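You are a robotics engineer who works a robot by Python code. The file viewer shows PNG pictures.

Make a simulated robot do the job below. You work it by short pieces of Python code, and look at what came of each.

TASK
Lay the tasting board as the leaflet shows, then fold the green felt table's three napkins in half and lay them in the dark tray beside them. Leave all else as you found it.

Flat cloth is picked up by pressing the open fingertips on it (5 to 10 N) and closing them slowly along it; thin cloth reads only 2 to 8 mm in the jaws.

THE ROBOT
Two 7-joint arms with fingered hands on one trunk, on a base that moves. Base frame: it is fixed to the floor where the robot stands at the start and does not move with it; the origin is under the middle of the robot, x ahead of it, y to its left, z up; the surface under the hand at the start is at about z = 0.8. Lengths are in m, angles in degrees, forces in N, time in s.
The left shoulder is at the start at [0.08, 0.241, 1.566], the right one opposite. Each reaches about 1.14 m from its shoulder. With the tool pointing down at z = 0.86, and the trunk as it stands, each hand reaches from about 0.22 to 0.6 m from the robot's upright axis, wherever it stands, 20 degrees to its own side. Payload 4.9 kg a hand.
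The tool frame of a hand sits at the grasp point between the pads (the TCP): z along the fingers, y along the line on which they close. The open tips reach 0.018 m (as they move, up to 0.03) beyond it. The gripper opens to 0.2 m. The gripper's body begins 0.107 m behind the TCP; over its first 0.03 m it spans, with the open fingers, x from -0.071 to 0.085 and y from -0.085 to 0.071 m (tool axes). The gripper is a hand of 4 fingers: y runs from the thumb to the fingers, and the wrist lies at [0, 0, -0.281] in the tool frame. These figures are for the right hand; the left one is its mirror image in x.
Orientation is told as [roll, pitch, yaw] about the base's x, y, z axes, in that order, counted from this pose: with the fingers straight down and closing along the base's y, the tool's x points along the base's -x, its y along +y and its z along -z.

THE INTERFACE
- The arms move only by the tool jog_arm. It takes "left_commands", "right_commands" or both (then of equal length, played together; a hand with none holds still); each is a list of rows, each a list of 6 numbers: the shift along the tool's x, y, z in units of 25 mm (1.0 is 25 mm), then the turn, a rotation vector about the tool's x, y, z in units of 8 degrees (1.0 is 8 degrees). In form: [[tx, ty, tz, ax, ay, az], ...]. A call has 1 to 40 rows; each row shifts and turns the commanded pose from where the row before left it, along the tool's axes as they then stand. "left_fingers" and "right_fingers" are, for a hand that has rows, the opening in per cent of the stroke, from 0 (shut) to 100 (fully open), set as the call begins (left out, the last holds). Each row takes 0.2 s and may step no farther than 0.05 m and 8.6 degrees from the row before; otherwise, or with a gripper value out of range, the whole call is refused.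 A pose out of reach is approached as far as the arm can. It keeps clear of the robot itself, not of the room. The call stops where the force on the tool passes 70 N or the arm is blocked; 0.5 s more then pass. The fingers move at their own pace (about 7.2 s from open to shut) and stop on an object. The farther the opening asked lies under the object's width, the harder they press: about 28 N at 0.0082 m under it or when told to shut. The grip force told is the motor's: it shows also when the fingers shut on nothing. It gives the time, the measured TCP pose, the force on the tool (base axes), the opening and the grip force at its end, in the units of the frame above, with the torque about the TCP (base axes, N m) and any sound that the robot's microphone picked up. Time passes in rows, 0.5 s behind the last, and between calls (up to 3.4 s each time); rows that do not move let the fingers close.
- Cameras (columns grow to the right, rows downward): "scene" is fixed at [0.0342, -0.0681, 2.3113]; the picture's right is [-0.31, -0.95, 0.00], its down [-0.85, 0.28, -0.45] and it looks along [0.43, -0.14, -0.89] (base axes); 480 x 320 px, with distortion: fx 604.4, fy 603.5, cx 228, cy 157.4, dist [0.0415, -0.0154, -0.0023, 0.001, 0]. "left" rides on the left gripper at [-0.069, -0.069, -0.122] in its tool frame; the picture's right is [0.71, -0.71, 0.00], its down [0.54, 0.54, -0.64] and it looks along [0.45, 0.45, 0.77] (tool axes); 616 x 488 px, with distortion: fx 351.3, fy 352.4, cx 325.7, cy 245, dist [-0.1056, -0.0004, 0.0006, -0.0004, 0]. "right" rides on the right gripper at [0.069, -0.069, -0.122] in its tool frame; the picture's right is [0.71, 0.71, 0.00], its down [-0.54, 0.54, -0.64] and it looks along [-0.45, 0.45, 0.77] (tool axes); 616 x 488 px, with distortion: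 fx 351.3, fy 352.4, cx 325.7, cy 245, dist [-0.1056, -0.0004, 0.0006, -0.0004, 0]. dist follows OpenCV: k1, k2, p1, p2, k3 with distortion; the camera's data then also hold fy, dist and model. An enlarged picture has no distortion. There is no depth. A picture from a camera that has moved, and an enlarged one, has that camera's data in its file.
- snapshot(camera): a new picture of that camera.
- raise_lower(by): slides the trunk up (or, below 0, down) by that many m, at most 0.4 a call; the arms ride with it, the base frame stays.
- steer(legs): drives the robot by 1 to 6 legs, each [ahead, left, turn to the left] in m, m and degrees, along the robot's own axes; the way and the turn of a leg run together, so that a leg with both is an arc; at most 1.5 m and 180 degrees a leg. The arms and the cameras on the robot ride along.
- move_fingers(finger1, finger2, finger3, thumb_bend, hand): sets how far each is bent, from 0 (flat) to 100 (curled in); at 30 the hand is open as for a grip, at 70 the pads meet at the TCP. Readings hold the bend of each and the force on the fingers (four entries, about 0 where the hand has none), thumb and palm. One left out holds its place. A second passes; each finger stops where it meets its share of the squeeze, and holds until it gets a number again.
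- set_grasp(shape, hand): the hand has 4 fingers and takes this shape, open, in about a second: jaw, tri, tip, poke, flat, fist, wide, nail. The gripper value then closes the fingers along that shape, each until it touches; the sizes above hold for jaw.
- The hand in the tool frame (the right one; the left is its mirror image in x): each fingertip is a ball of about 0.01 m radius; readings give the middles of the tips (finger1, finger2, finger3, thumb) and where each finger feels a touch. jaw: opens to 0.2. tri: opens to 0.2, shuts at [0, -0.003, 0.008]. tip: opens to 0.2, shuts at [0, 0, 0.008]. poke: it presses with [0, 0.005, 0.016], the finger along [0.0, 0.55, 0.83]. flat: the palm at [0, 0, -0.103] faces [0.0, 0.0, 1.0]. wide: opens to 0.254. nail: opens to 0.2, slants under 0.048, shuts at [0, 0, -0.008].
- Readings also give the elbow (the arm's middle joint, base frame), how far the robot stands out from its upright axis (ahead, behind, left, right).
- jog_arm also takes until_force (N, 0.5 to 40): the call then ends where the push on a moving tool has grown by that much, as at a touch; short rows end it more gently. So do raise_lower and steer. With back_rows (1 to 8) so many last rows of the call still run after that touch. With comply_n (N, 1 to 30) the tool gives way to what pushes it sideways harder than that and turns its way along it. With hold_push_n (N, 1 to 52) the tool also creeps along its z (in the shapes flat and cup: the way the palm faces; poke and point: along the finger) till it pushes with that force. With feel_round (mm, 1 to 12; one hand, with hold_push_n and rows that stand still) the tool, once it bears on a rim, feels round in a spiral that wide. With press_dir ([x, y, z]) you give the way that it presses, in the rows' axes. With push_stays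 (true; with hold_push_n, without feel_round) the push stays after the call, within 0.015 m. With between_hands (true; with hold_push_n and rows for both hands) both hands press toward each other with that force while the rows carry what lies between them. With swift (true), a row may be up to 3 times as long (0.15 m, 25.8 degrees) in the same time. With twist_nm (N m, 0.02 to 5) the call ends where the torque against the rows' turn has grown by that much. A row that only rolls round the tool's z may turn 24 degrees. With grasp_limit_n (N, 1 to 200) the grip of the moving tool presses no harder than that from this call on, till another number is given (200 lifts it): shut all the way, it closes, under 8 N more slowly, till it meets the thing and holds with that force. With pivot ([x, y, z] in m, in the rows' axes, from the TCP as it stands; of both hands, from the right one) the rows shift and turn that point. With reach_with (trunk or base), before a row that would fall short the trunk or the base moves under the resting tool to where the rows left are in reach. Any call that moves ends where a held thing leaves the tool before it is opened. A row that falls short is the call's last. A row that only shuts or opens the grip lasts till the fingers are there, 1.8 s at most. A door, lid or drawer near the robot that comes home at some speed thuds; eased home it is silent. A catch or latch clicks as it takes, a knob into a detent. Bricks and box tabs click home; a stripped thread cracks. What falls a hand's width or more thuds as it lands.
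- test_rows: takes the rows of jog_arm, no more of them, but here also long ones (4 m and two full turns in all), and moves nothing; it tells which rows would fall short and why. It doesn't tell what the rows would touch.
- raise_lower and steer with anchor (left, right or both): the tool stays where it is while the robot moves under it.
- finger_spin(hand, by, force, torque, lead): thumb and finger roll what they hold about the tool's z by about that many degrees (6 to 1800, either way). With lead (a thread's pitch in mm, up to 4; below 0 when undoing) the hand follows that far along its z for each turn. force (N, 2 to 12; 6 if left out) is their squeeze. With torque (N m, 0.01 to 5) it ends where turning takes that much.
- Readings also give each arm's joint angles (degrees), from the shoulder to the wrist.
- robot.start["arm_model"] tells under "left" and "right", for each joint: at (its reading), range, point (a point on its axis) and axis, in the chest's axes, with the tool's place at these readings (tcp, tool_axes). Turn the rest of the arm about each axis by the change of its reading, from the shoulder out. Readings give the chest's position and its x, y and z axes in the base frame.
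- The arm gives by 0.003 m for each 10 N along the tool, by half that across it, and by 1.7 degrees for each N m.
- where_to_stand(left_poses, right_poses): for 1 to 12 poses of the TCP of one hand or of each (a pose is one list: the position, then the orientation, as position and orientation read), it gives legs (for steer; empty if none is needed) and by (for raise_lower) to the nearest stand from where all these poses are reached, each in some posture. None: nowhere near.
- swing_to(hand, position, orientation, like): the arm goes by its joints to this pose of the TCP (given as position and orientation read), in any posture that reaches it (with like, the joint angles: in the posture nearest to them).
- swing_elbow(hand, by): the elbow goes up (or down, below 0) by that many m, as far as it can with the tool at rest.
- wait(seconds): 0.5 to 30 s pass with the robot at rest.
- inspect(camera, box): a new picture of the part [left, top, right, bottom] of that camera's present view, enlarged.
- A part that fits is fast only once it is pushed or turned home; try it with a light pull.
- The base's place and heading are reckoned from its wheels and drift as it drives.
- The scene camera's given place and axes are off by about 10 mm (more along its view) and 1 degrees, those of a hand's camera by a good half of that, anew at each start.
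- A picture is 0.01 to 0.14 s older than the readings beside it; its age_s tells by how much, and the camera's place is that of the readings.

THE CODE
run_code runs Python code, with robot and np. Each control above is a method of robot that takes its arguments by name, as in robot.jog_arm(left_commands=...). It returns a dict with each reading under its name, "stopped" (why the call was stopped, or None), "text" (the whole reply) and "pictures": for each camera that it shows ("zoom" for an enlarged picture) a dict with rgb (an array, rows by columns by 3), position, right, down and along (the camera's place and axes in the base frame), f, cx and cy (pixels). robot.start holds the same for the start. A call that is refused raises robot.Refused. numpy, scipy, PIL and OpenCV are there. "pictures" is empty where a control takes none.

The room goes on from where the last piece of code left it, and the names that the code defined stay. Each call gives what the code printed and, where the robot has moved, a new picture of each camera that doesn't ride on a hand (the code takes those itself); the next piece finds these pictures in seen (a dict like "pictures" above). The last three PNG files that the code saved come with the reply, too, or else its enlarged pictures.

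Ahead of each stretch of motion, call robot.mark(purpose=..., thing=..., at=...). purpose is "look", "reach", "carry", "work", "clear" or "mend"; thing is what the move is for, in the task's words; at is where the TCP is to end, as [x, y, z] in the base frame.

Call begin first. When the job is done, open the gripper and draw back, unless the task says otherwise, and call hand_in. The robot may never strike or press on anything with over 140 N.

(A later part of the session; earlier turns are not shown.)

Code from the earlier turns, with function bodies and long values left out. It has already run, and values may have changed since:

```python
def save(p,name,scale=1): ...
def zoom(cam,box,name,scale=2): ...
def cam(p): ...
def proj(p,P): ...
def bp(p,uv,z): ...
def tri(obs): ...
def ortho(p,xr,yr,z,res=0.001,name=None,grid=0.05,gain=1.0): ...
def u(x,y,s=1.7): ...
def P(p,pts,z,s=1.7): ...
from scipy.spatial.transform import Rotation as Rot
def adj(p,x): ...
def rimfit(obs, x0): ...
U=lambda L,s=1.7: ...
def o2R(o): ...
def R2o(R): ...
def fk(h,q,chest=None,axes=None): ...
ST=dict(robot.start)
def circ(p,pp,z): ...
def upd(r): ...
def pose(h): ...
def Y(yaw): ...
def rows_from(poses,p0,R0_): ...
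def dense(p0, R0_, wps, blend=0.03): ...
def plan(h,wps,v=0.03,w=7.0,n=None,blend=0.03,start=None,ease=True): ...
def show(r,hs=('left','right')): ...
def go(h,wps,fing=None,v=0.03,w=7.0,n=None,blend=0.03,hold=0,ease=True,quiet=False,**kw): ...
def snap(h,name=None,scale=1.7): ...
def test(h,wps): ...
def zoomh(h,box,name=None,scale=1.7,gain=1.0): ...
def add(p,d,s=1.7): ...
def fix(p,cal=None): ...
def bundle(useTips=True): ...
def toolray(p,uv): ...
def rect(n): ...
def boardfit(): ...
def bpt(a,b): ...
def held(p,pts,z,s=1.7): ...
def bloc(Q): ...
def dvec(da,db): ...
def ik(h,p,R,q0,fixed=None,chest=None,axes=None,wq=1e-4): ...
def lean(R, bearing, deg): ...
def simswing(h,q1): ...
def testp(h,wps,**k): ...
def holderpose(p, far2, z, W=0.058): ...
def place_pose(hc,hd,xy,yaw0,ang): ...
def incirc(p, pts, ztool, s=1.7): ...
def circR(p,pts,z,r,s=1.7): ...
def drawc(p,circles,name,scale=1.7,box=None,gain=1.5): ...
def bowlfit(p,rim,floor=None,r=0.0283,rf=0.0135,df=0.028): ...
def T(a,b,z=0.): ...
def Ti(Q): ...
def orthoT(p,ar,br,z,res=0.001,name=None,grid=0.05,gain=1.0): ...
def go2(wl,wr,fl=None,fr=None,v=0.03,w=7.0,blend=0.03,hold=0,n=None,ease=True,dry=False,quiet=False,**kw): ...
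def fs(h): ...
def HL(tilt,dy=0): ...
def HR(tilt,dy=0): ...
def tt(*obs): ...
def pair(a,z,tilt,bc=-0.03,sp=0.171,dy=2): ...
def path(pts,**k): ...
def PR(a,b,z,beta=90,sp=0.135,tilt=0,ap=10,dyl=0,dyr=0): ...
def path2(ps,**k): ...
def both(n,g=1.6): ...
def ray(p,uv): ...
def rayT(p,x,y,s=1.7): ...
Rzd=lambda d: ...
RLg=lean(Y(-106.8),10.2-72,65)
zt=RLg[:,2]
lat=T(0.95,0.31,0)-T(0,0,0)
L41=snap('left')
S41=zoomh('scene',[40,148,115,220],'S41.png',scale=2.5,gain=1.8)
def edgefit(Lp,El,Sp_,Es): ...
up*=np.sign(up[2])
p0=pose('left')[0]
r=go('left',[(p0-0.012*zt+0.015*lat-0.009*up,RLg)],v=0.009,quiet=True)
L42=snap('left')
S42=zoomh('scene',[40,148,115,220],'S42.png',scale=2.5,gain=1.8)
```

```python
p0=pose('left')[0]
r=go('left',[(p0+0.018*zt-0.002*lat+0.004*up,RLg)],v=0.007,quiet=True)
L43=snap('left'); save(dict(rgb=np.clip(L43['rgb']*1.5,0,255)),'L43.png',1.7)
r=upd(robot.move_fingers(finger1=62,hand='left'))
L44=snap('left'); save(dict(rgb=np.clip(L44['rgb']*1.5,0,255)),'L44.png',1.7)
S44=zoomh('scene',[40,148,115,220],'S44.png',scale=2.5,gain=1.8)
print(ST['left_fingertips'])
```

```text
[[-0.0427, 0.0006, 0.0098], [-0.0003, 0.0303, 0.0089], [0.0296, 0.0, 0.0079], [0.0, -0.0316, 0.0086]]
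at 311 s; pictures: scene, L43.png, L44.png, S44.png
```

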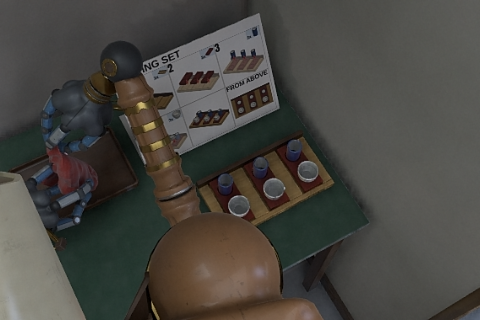

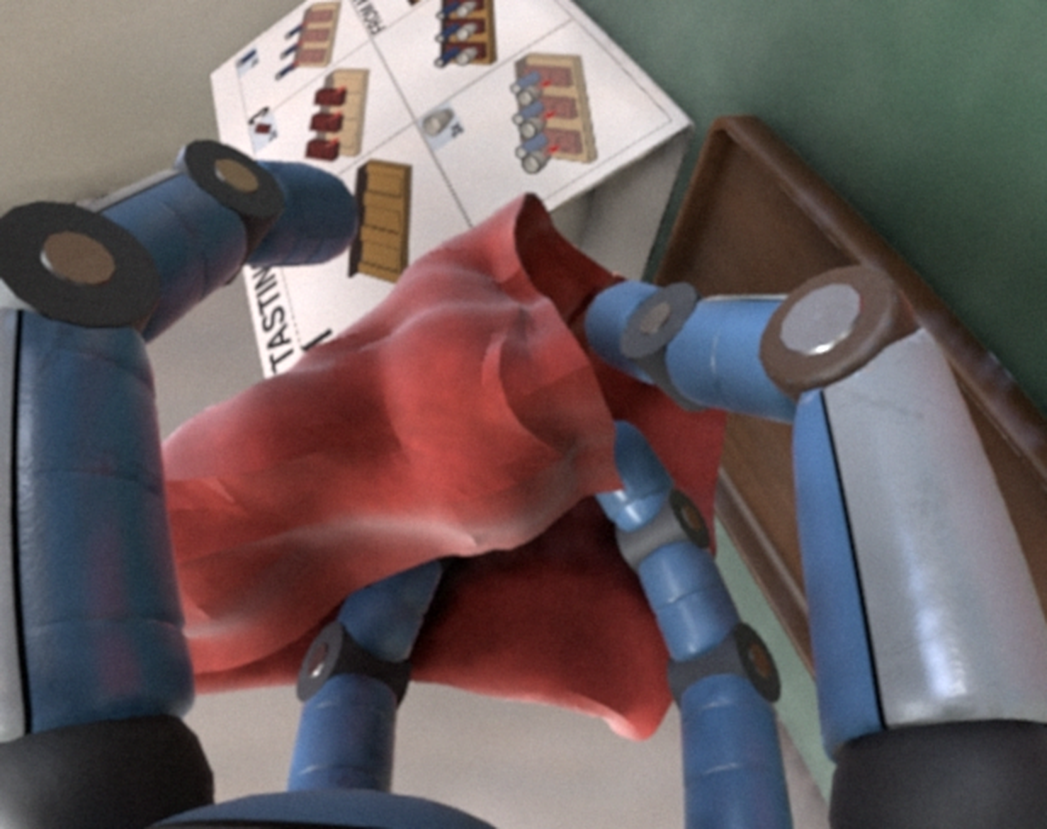

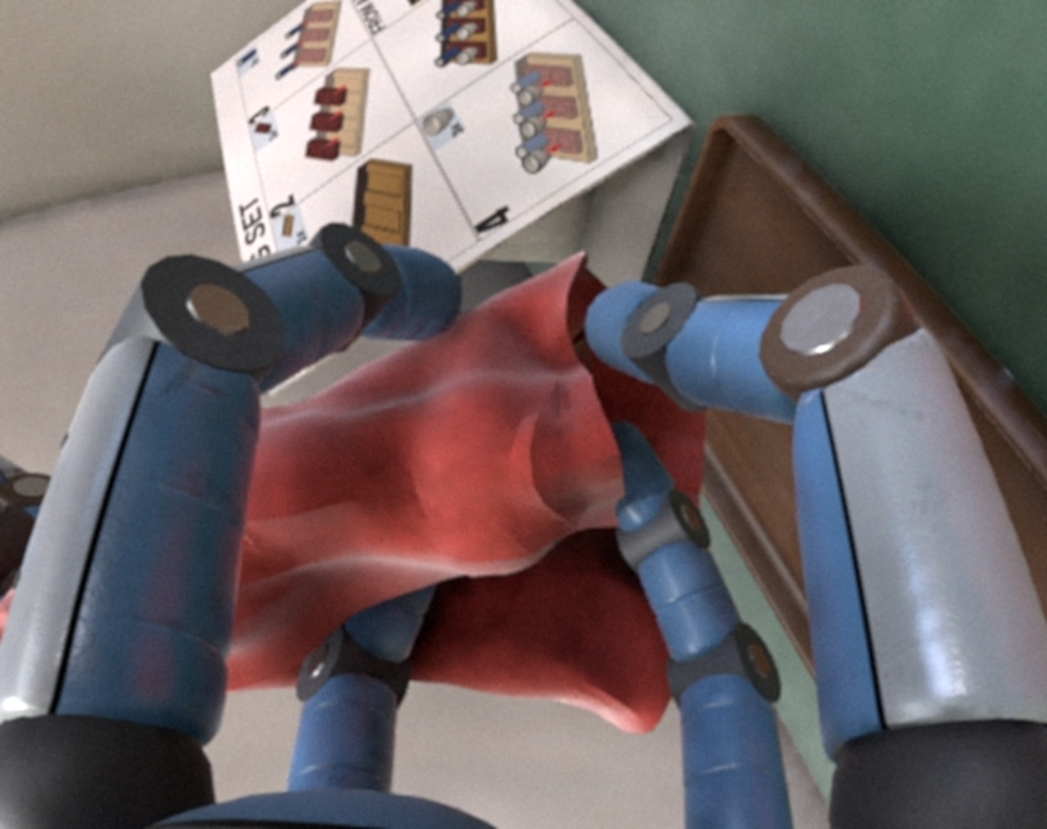

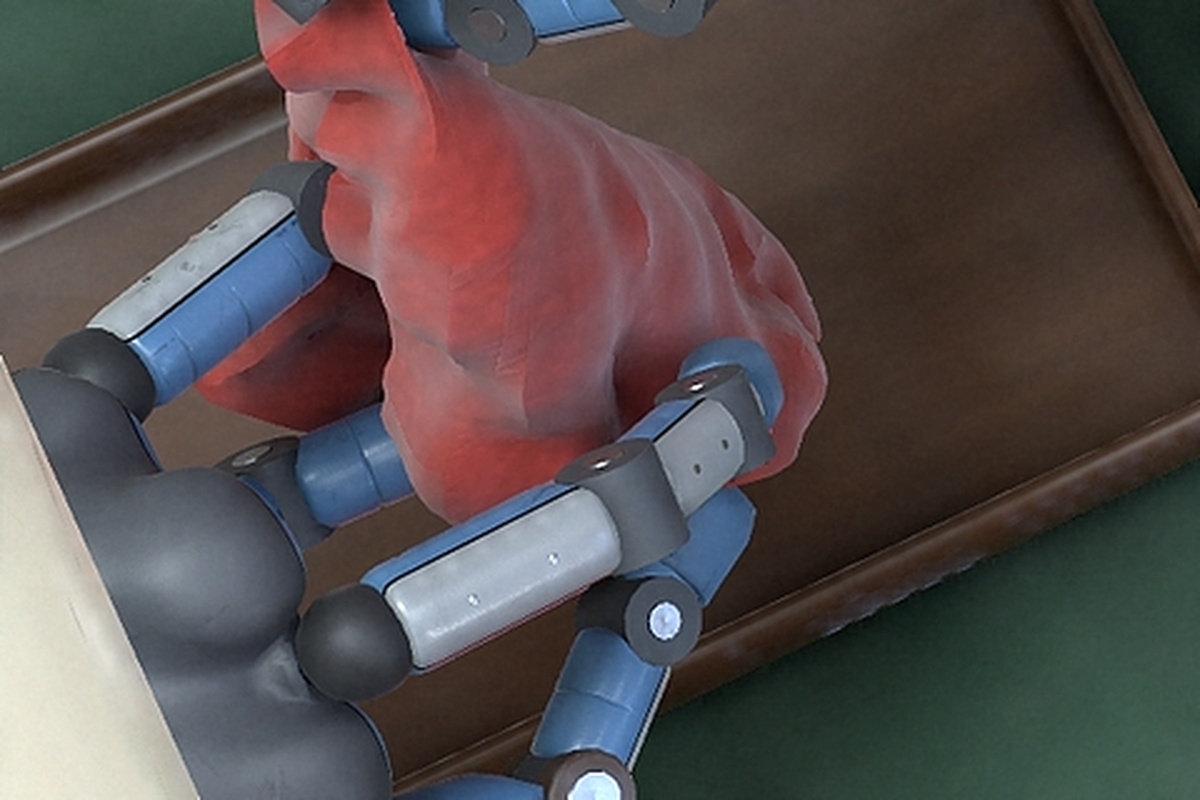

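```python
L45=snap('left'); save(dict(rgb=np.clip(L45['rgb']*1.5,0,255)),'L45.png',1.7)
S45=zoomh('scene',[40,148,115,220],'S45.png',scale=2.5,gain=1.8)
edgefit(L44,[(618,527),(575,532),(520,572),(450,578),(380,603),(330,630)],S44,[(328,180),(328,255),(378,280),(390,350),(383,410),(415,490),(450,522)])
```

```text
(618, 527) (array([ 0.6803, -0.0015,  0.9781]), np.float64(0.0029)) [450. 522.] along/lat/up [-0.0371  0.0037 -0.0178]
(575, 532) (array([ 0.6747, -0.0022,  0.9895]), np.float64(0.0028)) [450. 522.] along/lat/up [-0.0429 -0.0019 -0.008 ]
(520, 572) (array([ 0.6703, -0.0001,  1.0035]), np.float64(0.0001)) [446. 518.] along/lat/up [-0.0519 -0.0054  0.0032]
(450, 578) (array([ 0.6634, -0.0012,  1.017 ]), np.float64(0.0002)) [446. 518.] along/lat/up [-0.0585 -0.0123  0.015 ]
(380, 603) (array([ 0.6607, -0.0006,  1.0294]), np.float64(0.0)) [434. 508.] along/lat/up [-0.0651 -0.0147  0.0257]
(330, 630) (array([0.6617, 0.0007, 1.0383]), np.float64(0.0002)) [415. 490.] along/lat/up [-0.0696 -0.0133  0.0333]
at 311 s; pictures: L45.png, S45.png
```

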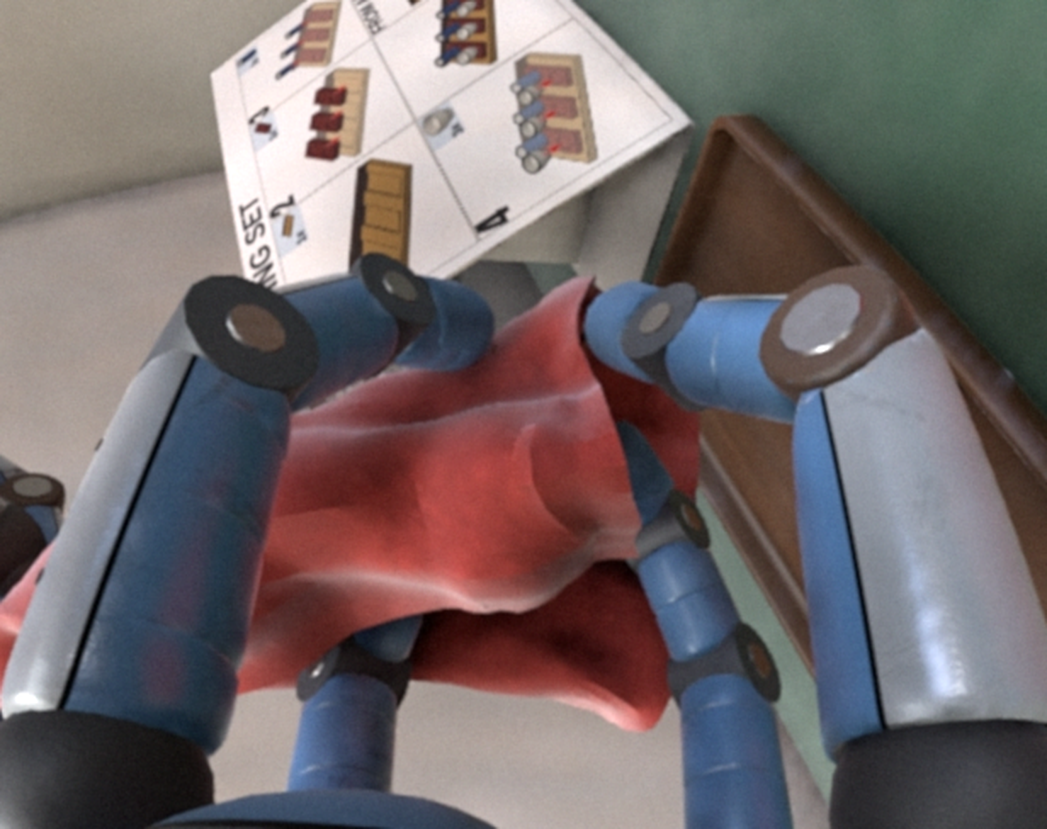

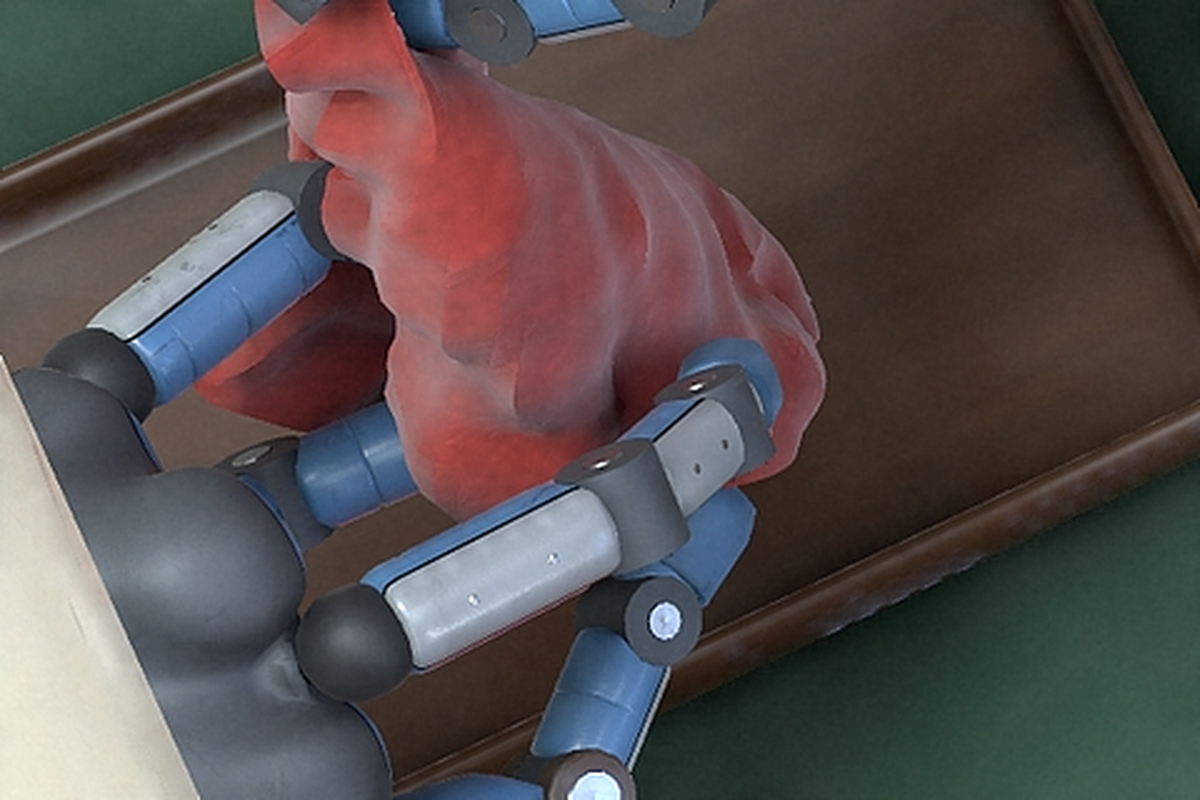

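```python
p0=pose('left')[0]
r=go('left',[(p0-0.03*zt-0.004*lat+0.0*up,RLg)],v=0.008,hold=2,quiet=True)
L46=snap('left'); save(dict(rgb=np.clip(L46['rgb']*1.5,0,255)),'L46.png',1.7)
S46=zoomh('scene',[35,148,110,220],'S46.png',scale=2.5,gain=1.8)
```

```text
at 314 s; pictures: scene, L46.png, S46.png
```

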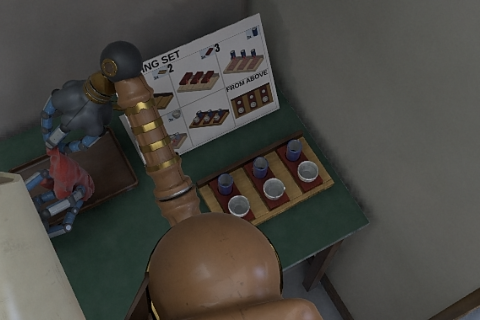

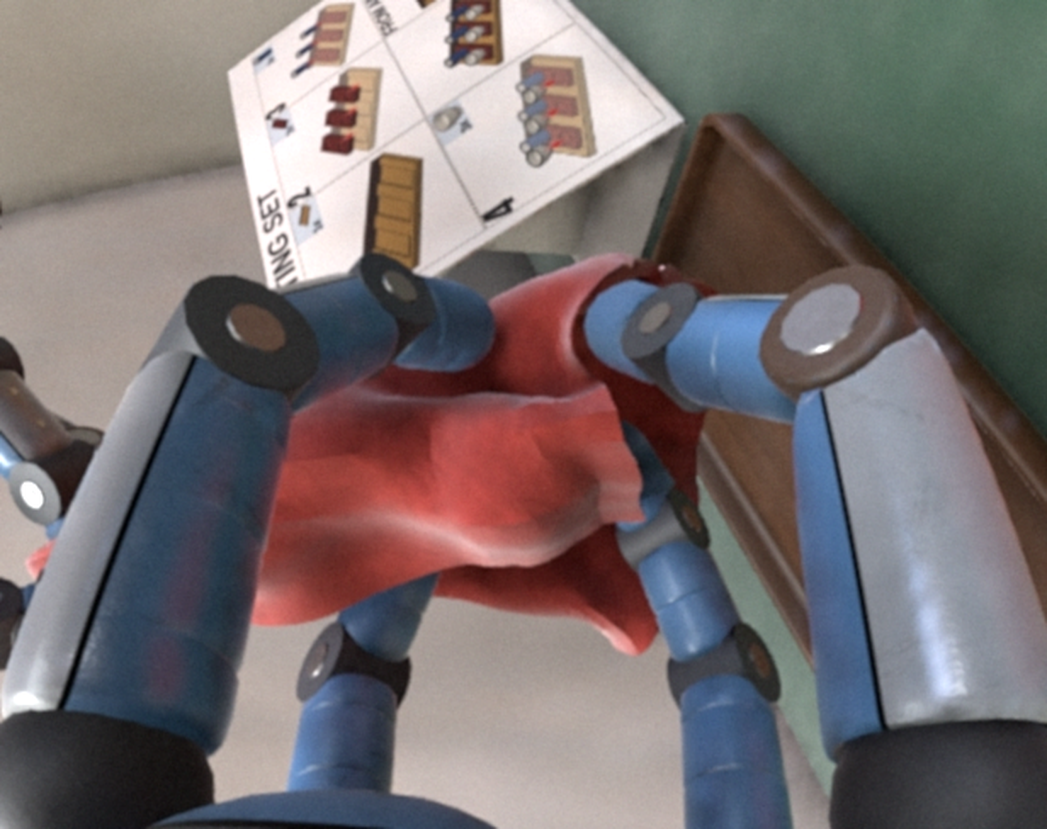

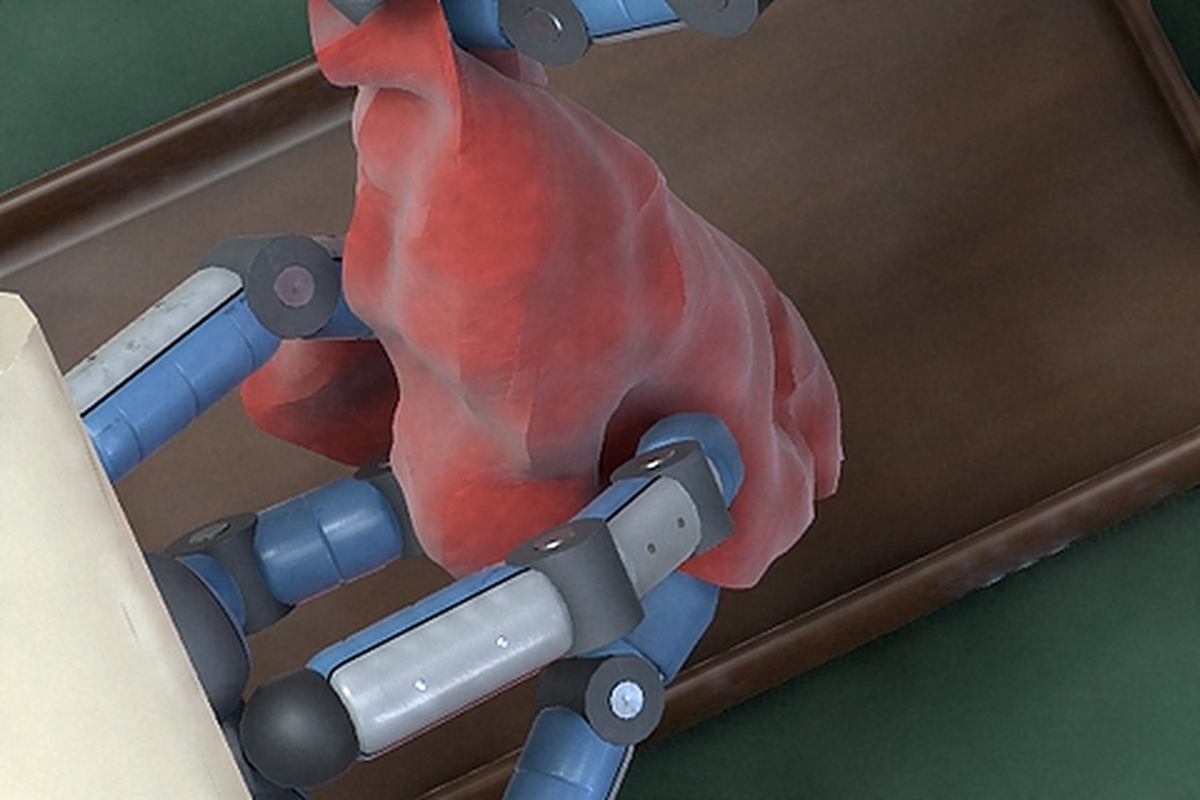

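```python
p0=pose('left')[0]
r=go('left',[(p0-0.008*zt+0.005*up,RLg)],n=3,ease=False,hold=8,fing=0)
L47=snap('left'); save(dict(rgb=np.clip(L47['rgb']*1.5,0,255)),'L47.png',1.7)
S47=zoomh('scene',[35,148,110,220],'S47.png',scale=2.5,gain=1.8)
```

```text
t 316.4 stopped None chest z 1.5382
left [0.6672, 0.1074, 0.9995] [56.8, -40.0, -129.0] F [1.3, 0.8, -0.2] w 0.0 g 28.3 elbow [0.131, 0.372, 1.09]
   q [-32.9, -3.5, 17.3, 103.2, 57.6, -64.7, -19.9] ff [0.0, 0.1, 0.0, 0.0, 0.1, 0.0] tips [[-0.0101, -0.0007, 0.0134], [0.0009, 0.0107, 0.0085], [0.0105, 0.0006, 0.011], [0.0, -0.0077, 0.0075]]
  + left_mean force [1.35, 0.77, -0.23]
  + right_mean force [-3.99, 0.87, -3.12]
  + left joints allow a turn about the tool's z of [150.0, -190.0]
at 317 s; pictures: scene, L47.png, S47.png
```

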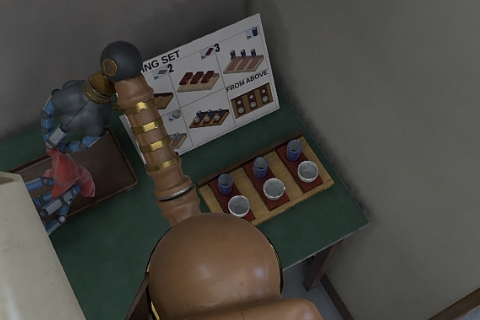

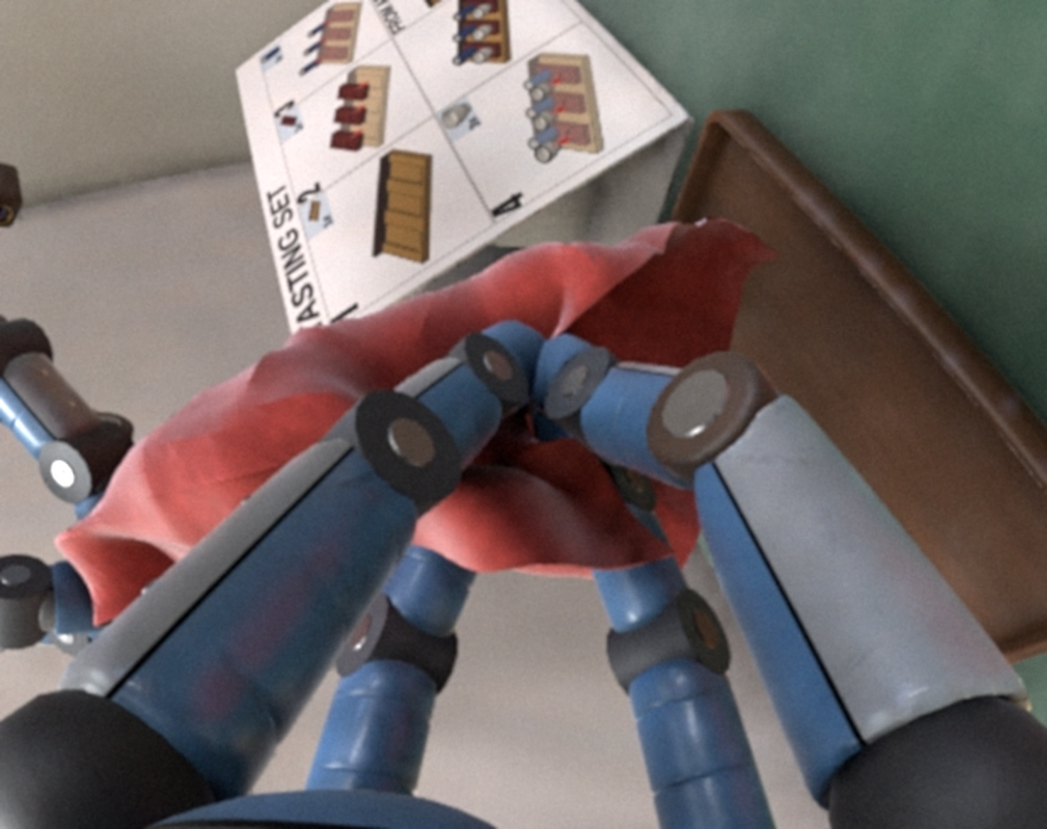

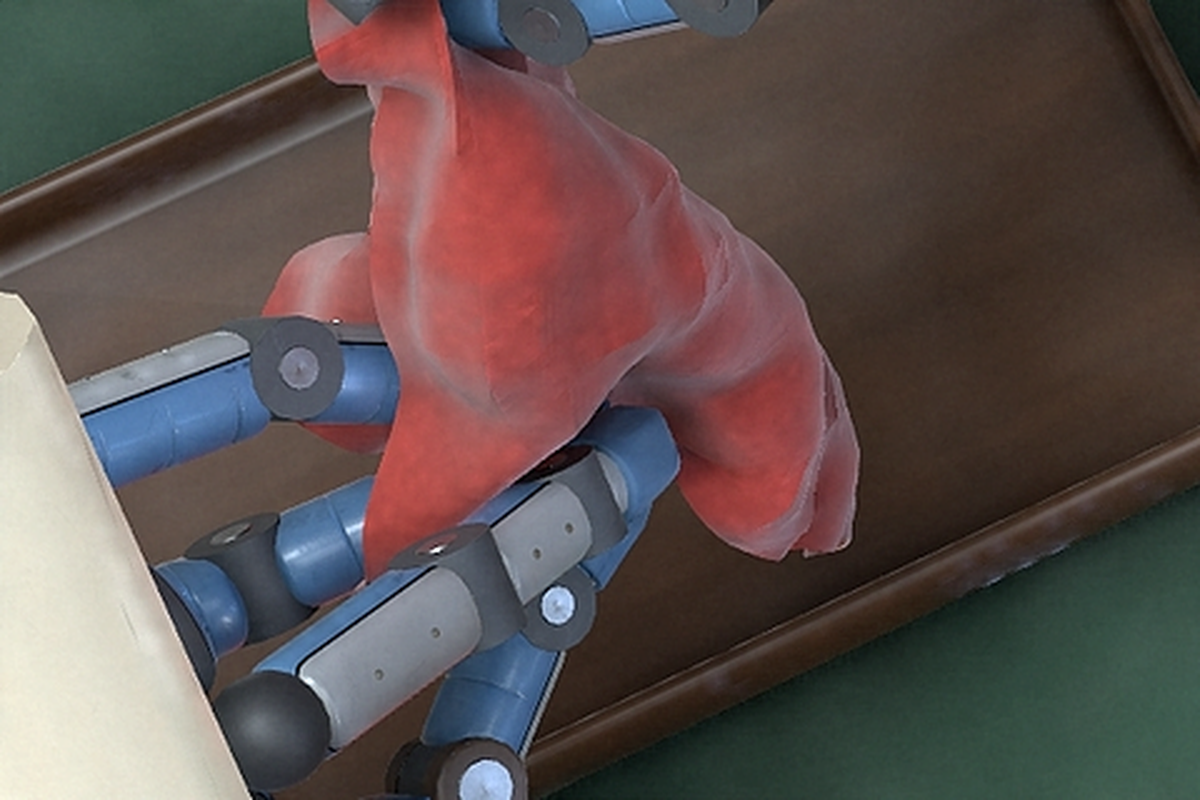

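```python
from scipy.spatial.transform import Slerp
def pairpath(endL,endR,k=5,lead=1.0):
    (pl0,Rl0),(pr0,Rr0)=pose('left'),pose('right')
    m0=(pl0+pr0)/2; m1=(endL[0]+endR[0])/2; d0=pl0-pr0; d1=endL[0]-endR[0]
    sl=Slerp([0,1],Rot.from_matrix([Rl0,endL[1]])); sr=Slerp([0,1],Rot.from_matrix([Rr0,endR[1]]))
    out=[]
    for t_ in np.linspace(0,1,k+1)[1:]:
        d=d0/np.linalg.norm(d0)*(1-t_)+d1/np.linalg.norm(d1)*t_; d*=(np.linalg.norm(d0)*(1-t_)+np.linalg.norm(d1)*t_)/np.linalg.norm(d)
        m=m0*(1-t_)+m1*t_
        out.append(((m+d/2,sl(t_).as_matrix()),(m-d/2,sr(t_).as_matrix())))
    return out
e=PR(0.80,-0.03,1.06,90,0.165,tilt=15,ap=6)
ps=pairpath(*e,k=6)
for a_,b_ in ps: print(Ti(a_[0]),Ti(b_[0]))
print(path2(ps,v=0.02,w=5,dry=True))
robot.mark(purpose="mend",thing="red napkin",at=[float(x) for x in e[0][0]])
r=path2(ps,v=0.02,w=5,hold=2)
L48,R48_=both(48,1.5)
S48=zoomh('scene',[0,90,150,220],'S48.png',scale=2.5,gain=1.8)
```

```text
[[0.6922 0.0008 1.0011]] [[ 0.7538 -0.0555  1.1268]]
[[0.7108 0.0165 1.0068]] [[ 0.766  -0.0723  1.1195]]
[[0.732  0.0321 1.0178]] [[ 0.7757 -0.0889  1.107 ]]
[[0.7549 0.0438 1.0324]] [[ 0.7835 -0.1017  1.0908]]
[[0.778  0.0502 1.0473]] [[ 0.7912 -0.1092  1.0743]]
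[[0.8    0.0525 1.06  ]] [[ 0.8    -0.1125  1.06  ]]
(19, ['every row is in reach'])
t 323.6 stopped None chest z 1.5377
left [0.7782, 0.1926, 1.0596] [14.7, 6.2, -123.1] F [-0.2, 1.0, -1.1] w 0.0 g 28.0 elbow [0.331, 0.285, 1.152]
   q [-32.0, 25.6, 8.8, 96.2, -4.8, -105.3, -22.4] ff [0.1, 0.0, 0.1, 0.1, 0.1, 0.0] tips [[-0.0101, -0.0007, 0.0134], [0.0009, 0.0107, 0.0085], [0.0105, 0.0006, 0.011], [0.0, -0.0077, 0.0075]]
right [0.8069, 0.0314, 1.0598] [15.0, -6.0, -36.4] F [-0.9, 0.6, -2.4] w 0.0016 g 28.8 elbow [0.386, -0.104, 1.129]
   q [11.6, 19.2, -14.5, 106.6, 10.6, -109.3, -36.5] ff [0.0, 0.0, 0.0, 0.0, 0.0, 0.0] tips [[0.0129, 0.0046, 0.0079], [-0.0046, 0.0105, 0.007], [-0.013, 0.0003, 0.0106], [-0.0001, -0.0091, 0.0078]]
  + left_mean force [-0.14, 1.0, -1.13]
  + right_mean force [-1.16, 0.26, -2.27]
  + left joints allow a turn about the tool's z of [210.0, -250.0]
  + right joints allow a turn about the tool's z of [220.0, -210.0]
T [[0.8    0.0517 1.0596]] [[ 0.7997 -0.112   1.0598]]
at 324 s; pictures: scene, L48.png, R48.png, S48.png
```

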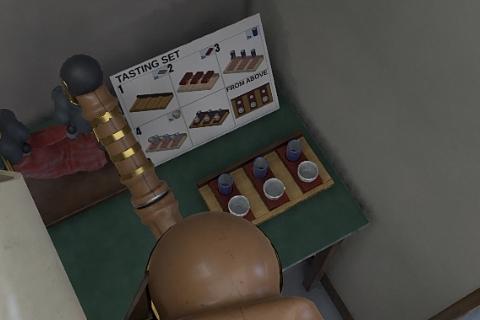

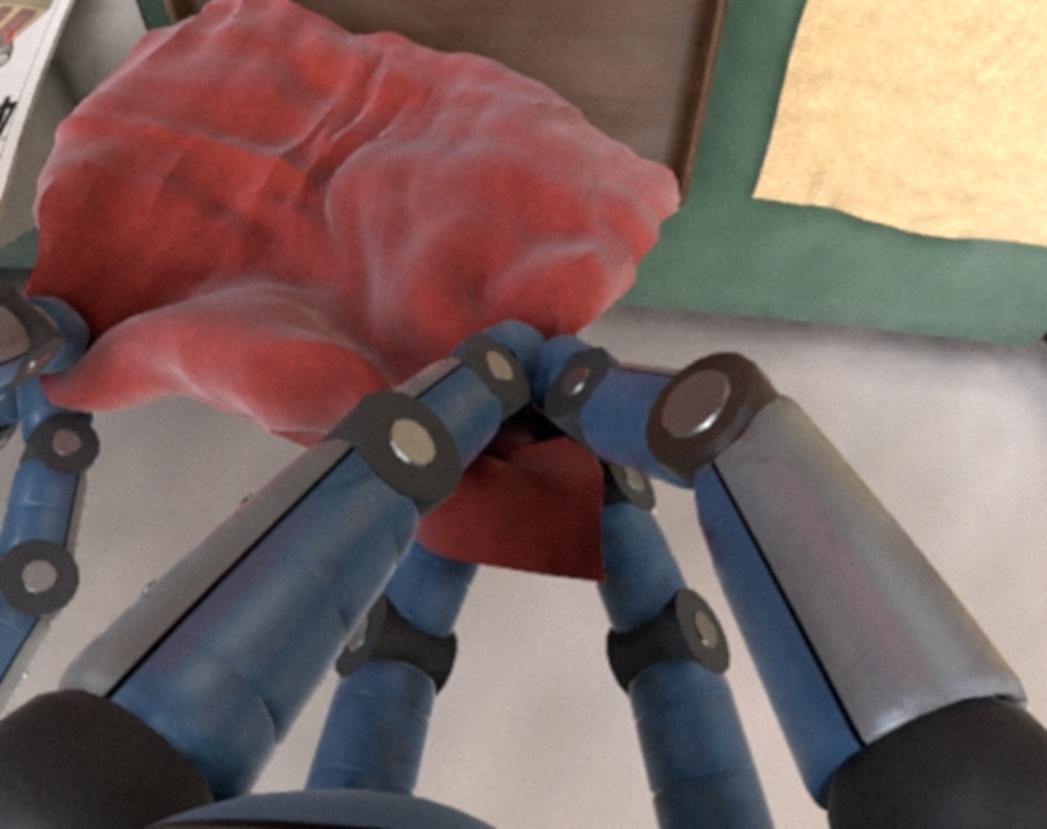

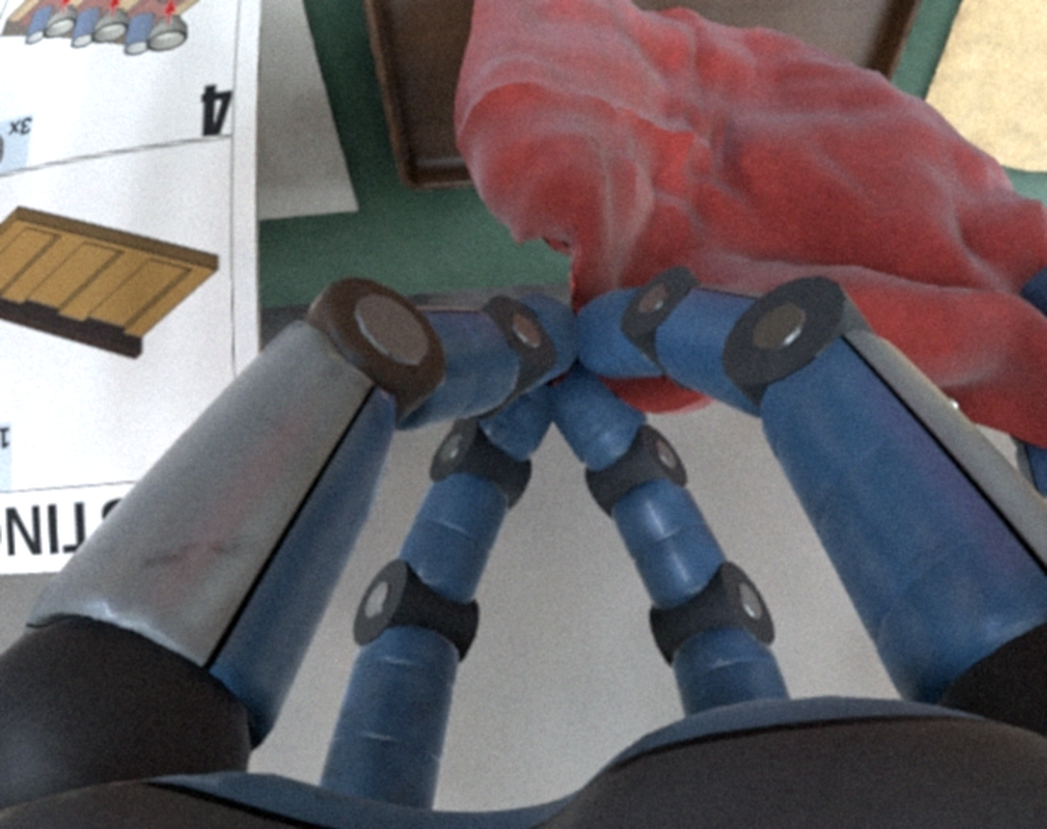

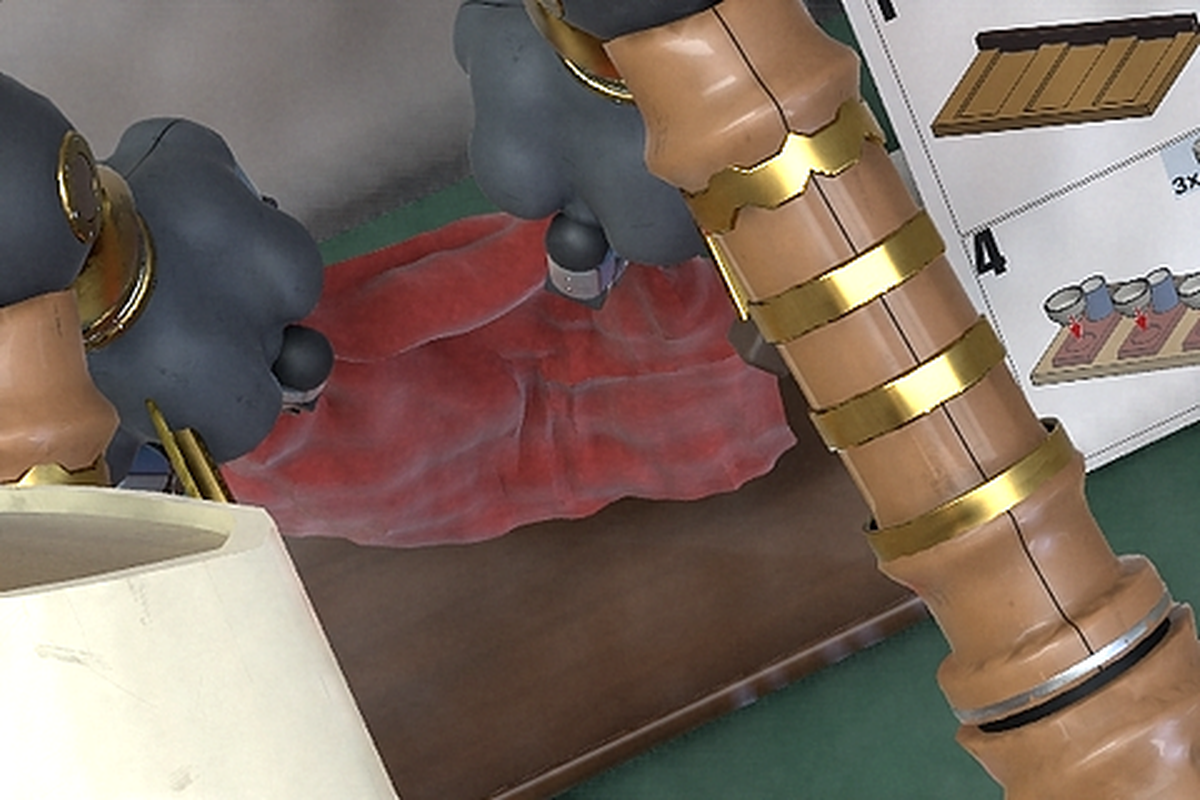

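```python
S48z=zoomh('scene',[18,115,112,190],'S48z.png',scale=2.5,gain=2.0)
L48z=zoomh('left',[0,0,420,270],'L48z.png',scale=1.9,gain=1.6)
R48z=zoomh('right',[250,0,616,270],'R48z.png',scale=1.9,gain=1.8)
```

```text
at 324 s; pictures: S48z.png, L48z.png, R48z.png
```

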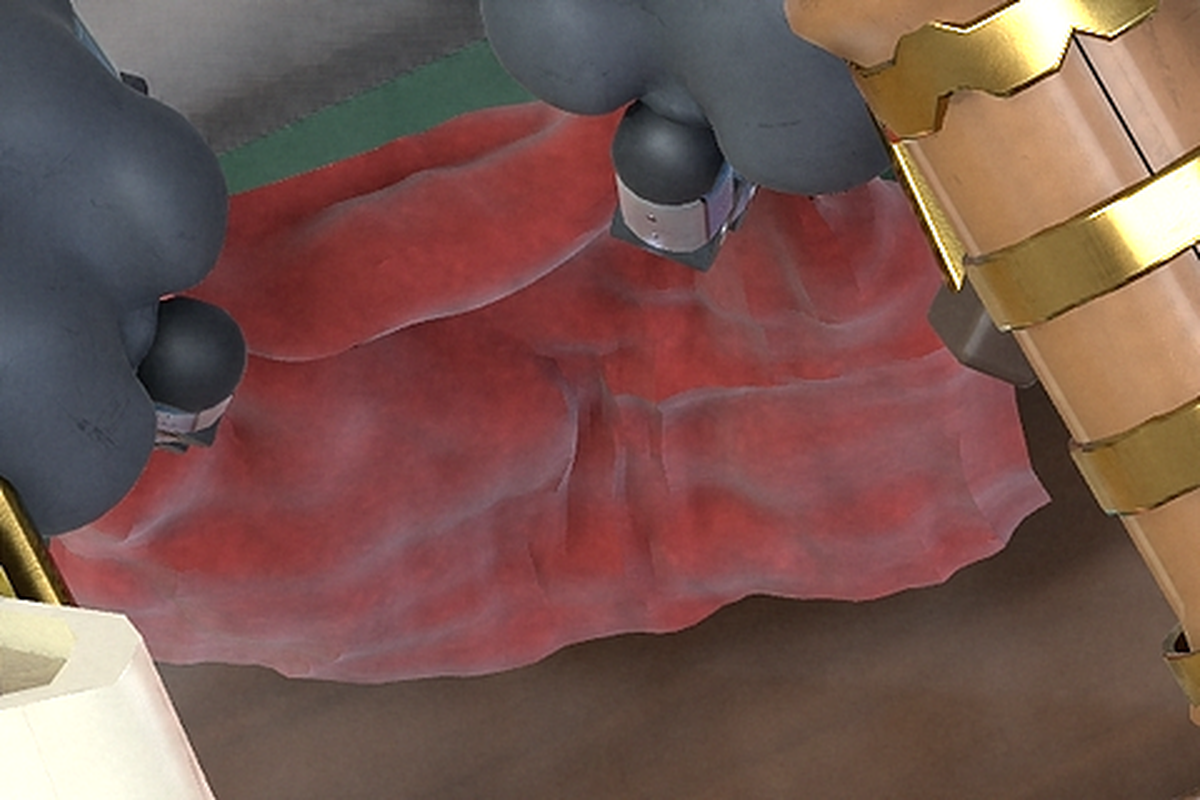

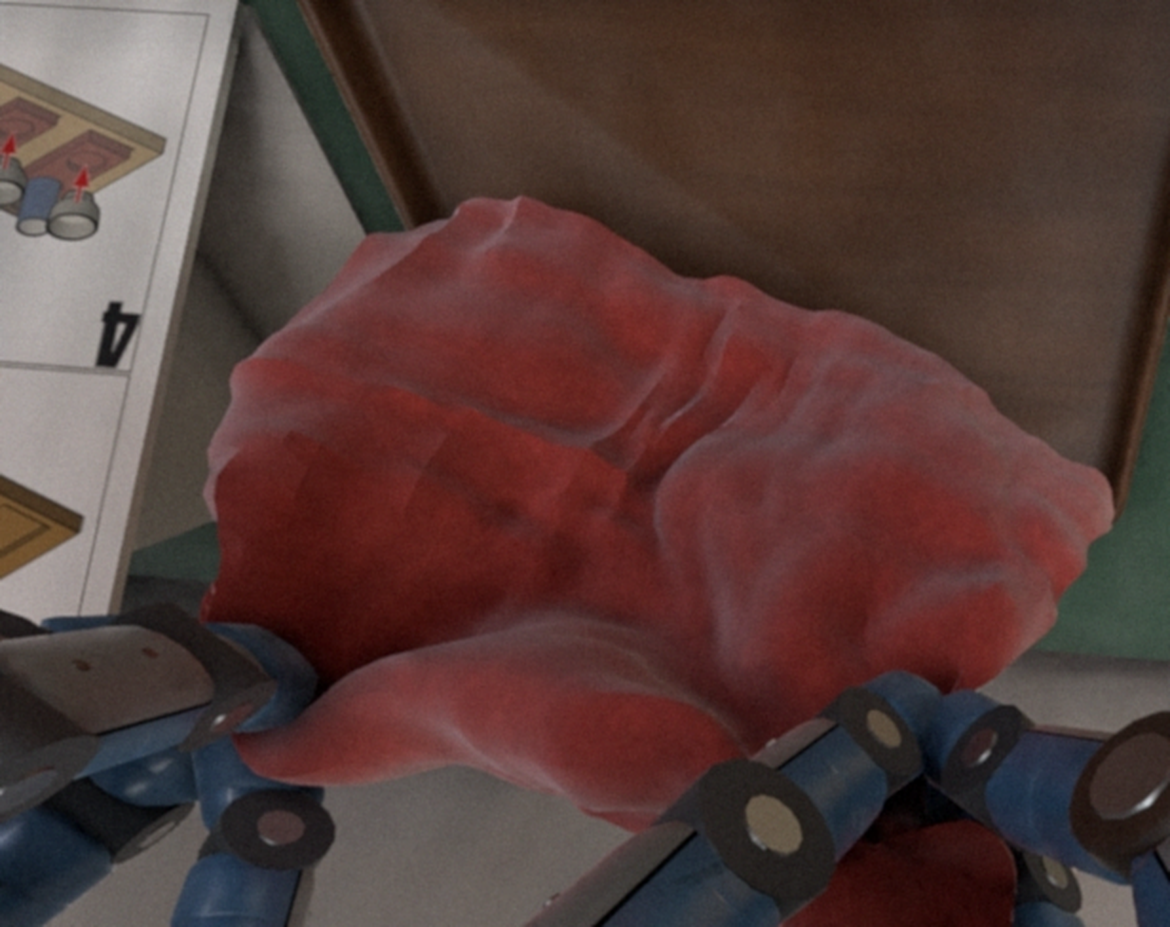

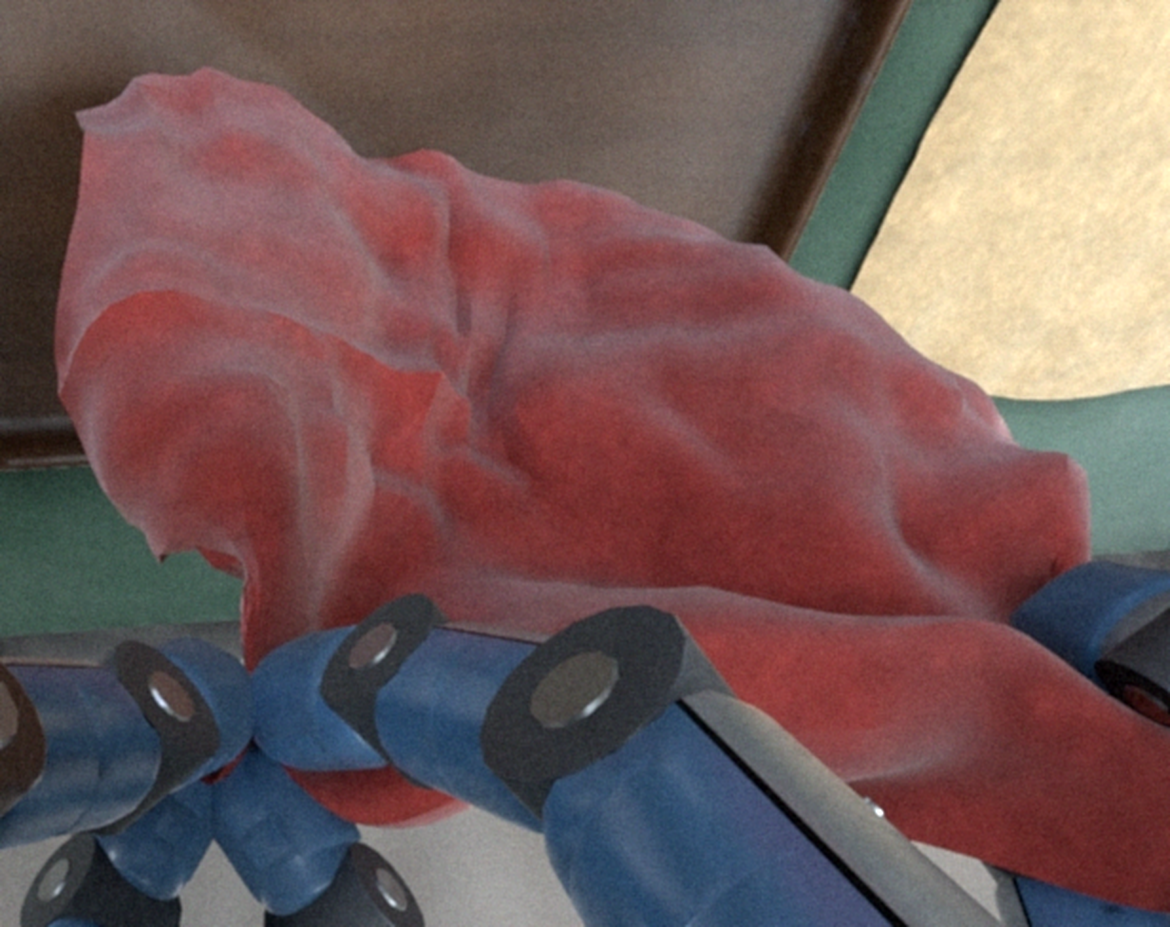

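```python
for l_,r_,s_ in [((368,235),(77,112),(1050,500)),((520,197),(208,68),(945,583)),((725,277),(430,150),(680,630)),((835,312),(565,181),(520,668)),((987,392),(765,246),(290,676))]:
    print(tt((L48z,l_,1.9),(R48z,r_,1.9),(S48z,s_,2.5)),tt((L48z,l_,1.9),(R48z,r_,1.9)))
for l_,r_ in [((1112,495),(1005,420)),((1095,468),(965,380)),((1112,520),(1015,445)),((1055,615),(1070,455)),((237,365),(63,390)),((600,442),(440,372)),((590,805),(920,843))]:
    print(l_,r_,tt((L48z,l_,1.9),(R48z,r_,1.9)))
```

```text
(array([ 0.7556, -0.1276,  0.907 ]), np.float64(0.0049)) (array([ 0.757 , -0.1272,  0.9105]), np.float64(0.0003))
(array([ 0.7574, -0.0959,  0.8783]), np.float64(0.0022)) (array([ 0.7575, -0.0956,  0.8792]), np.float64(0.0018))
(array([ 0.7775, -0.036 ,  0.8757]), np.float64(0.0022)) (array([ 0.7778, -0.0371,  0.8755]), np.float64(0.0017))
(array([0.7846, 0.0013, 0.8797]), np.float64(0.0028)) (array([ 0.7846, -0.0003,  0.8804]), np.float64(0.0018))
(array([0.7968, 0.0521, 0.8998]), np.float64(0.0007)) (array([0.7966, 0.052 , 0.8996]), np.float64(0.0004))
(1112, 495) (1005, 420) (array([0.8035, 0.0907, 0.9587]), np.float64(0.0091))
(1095, 468) (965, 380) (array([0.8014, 0.0861, 0.9464]), np.float64(0.0078))
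(1112, 520) (1015, 445) (array([0.8067, 0.0913, 0.965 ]), np.float64(0.0087))
(1055, 615) (1070, 455) (array([0.8009, 0.0764, 0.9966]), np.float64(0.0022))
(237, 365) (63, 390) (array([ 0.7734, -0.1343,  0.9735]), np.float64(0.0086))
(600, 442) (440, 372) (array([ 0.7903, -0.0531,  0.9579]), np.float64(0.0026))
(590, 805) (920, 843) (array([ 0.7939, -0.0115,  1.0811]), np.float64(0.007))
at 324 s; pictures: none, as the robot has not moved
```

```python
k=dict(sp=0.168,ap=6); bc=-0.024
ps=[PR(0.89,bc,1.045,tilt=26,**k),PR(0.955,bc,1.02,tilt=32,**k),PR(0.945,bc,0.985,tilt=32,**k),PR(0.87,bc,0.955,tilt=24,**k),PR(0.80,bc,0.92,tilt=12,**k),PR(0.752,bc,0.89,tilt=3,**k)]
print(path2(ps,v=0.018,w=5,dry=True))
robot.mark(purpose="mend",thing="red napkin",at=[float(x) for x in ps[-1][0][0]])
r=path2(ps,v=0.018,w=5,blend=0.02)
L49,R49_=both(49,1.6)
S49=zoomh('scene',[10,120,130,225],'S49.png',scale=2.5,gain=1.9)
```

```text
(25, ['every row is in reach'])
t 329.2 stopped None chest z 1.5381
left [0.7301, 0.193, 0.8898] [6.1, -2.2, -125.0] F [0.3, 1.1, 0.0] w 0.0 g 27.6 elbow [0.302, 0.302, 1.134]
   q [-30.8, 20.7, 9.4, 80.4, 1.1, -95.8, -23.0] ff [0.0, 0.1, 0.0, 0.0, 0.0, 0.1] tips [[-0.0101, -0.0007, 0.0134], [0.0009, 0.0107, 0.0085], [0.0105, 0.0006, 0.011], [0.0, -0.0077, 0.0075]]
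right [0.7587, 0.0274, 0.8905] [5.9, 2.1, -35.0] F [-0.6, -0.2, -0.9] w 0.0017 g 28.0 elbow [0.347, -0.101, 1.114]
   q [11.0, 13.9, -14.7, 90.5, 9.1, -100.5, -39.5] ff [0.1, 0.0, 0.0, 0.0, 0.0, 0.1] tips [[0.0129, 0.0046, 0.0079], [-0.0046, 0.0105, 0.007], [-0.013, 0.0003, 0.0106], [-0.0006, -0.0093, 0.0071]]
  + left joints allow a turn about the tool's z of [160.0, -240.0]
  + right joints allow a turn about the tool's z of [220.0, -140.0]
T [[0.7527 0.0607 0.8898]] [[ 0.7516 -0.1074  0.8905]]
at 329 s; pictures: scene, L49.png, R49.png, S49.png
```

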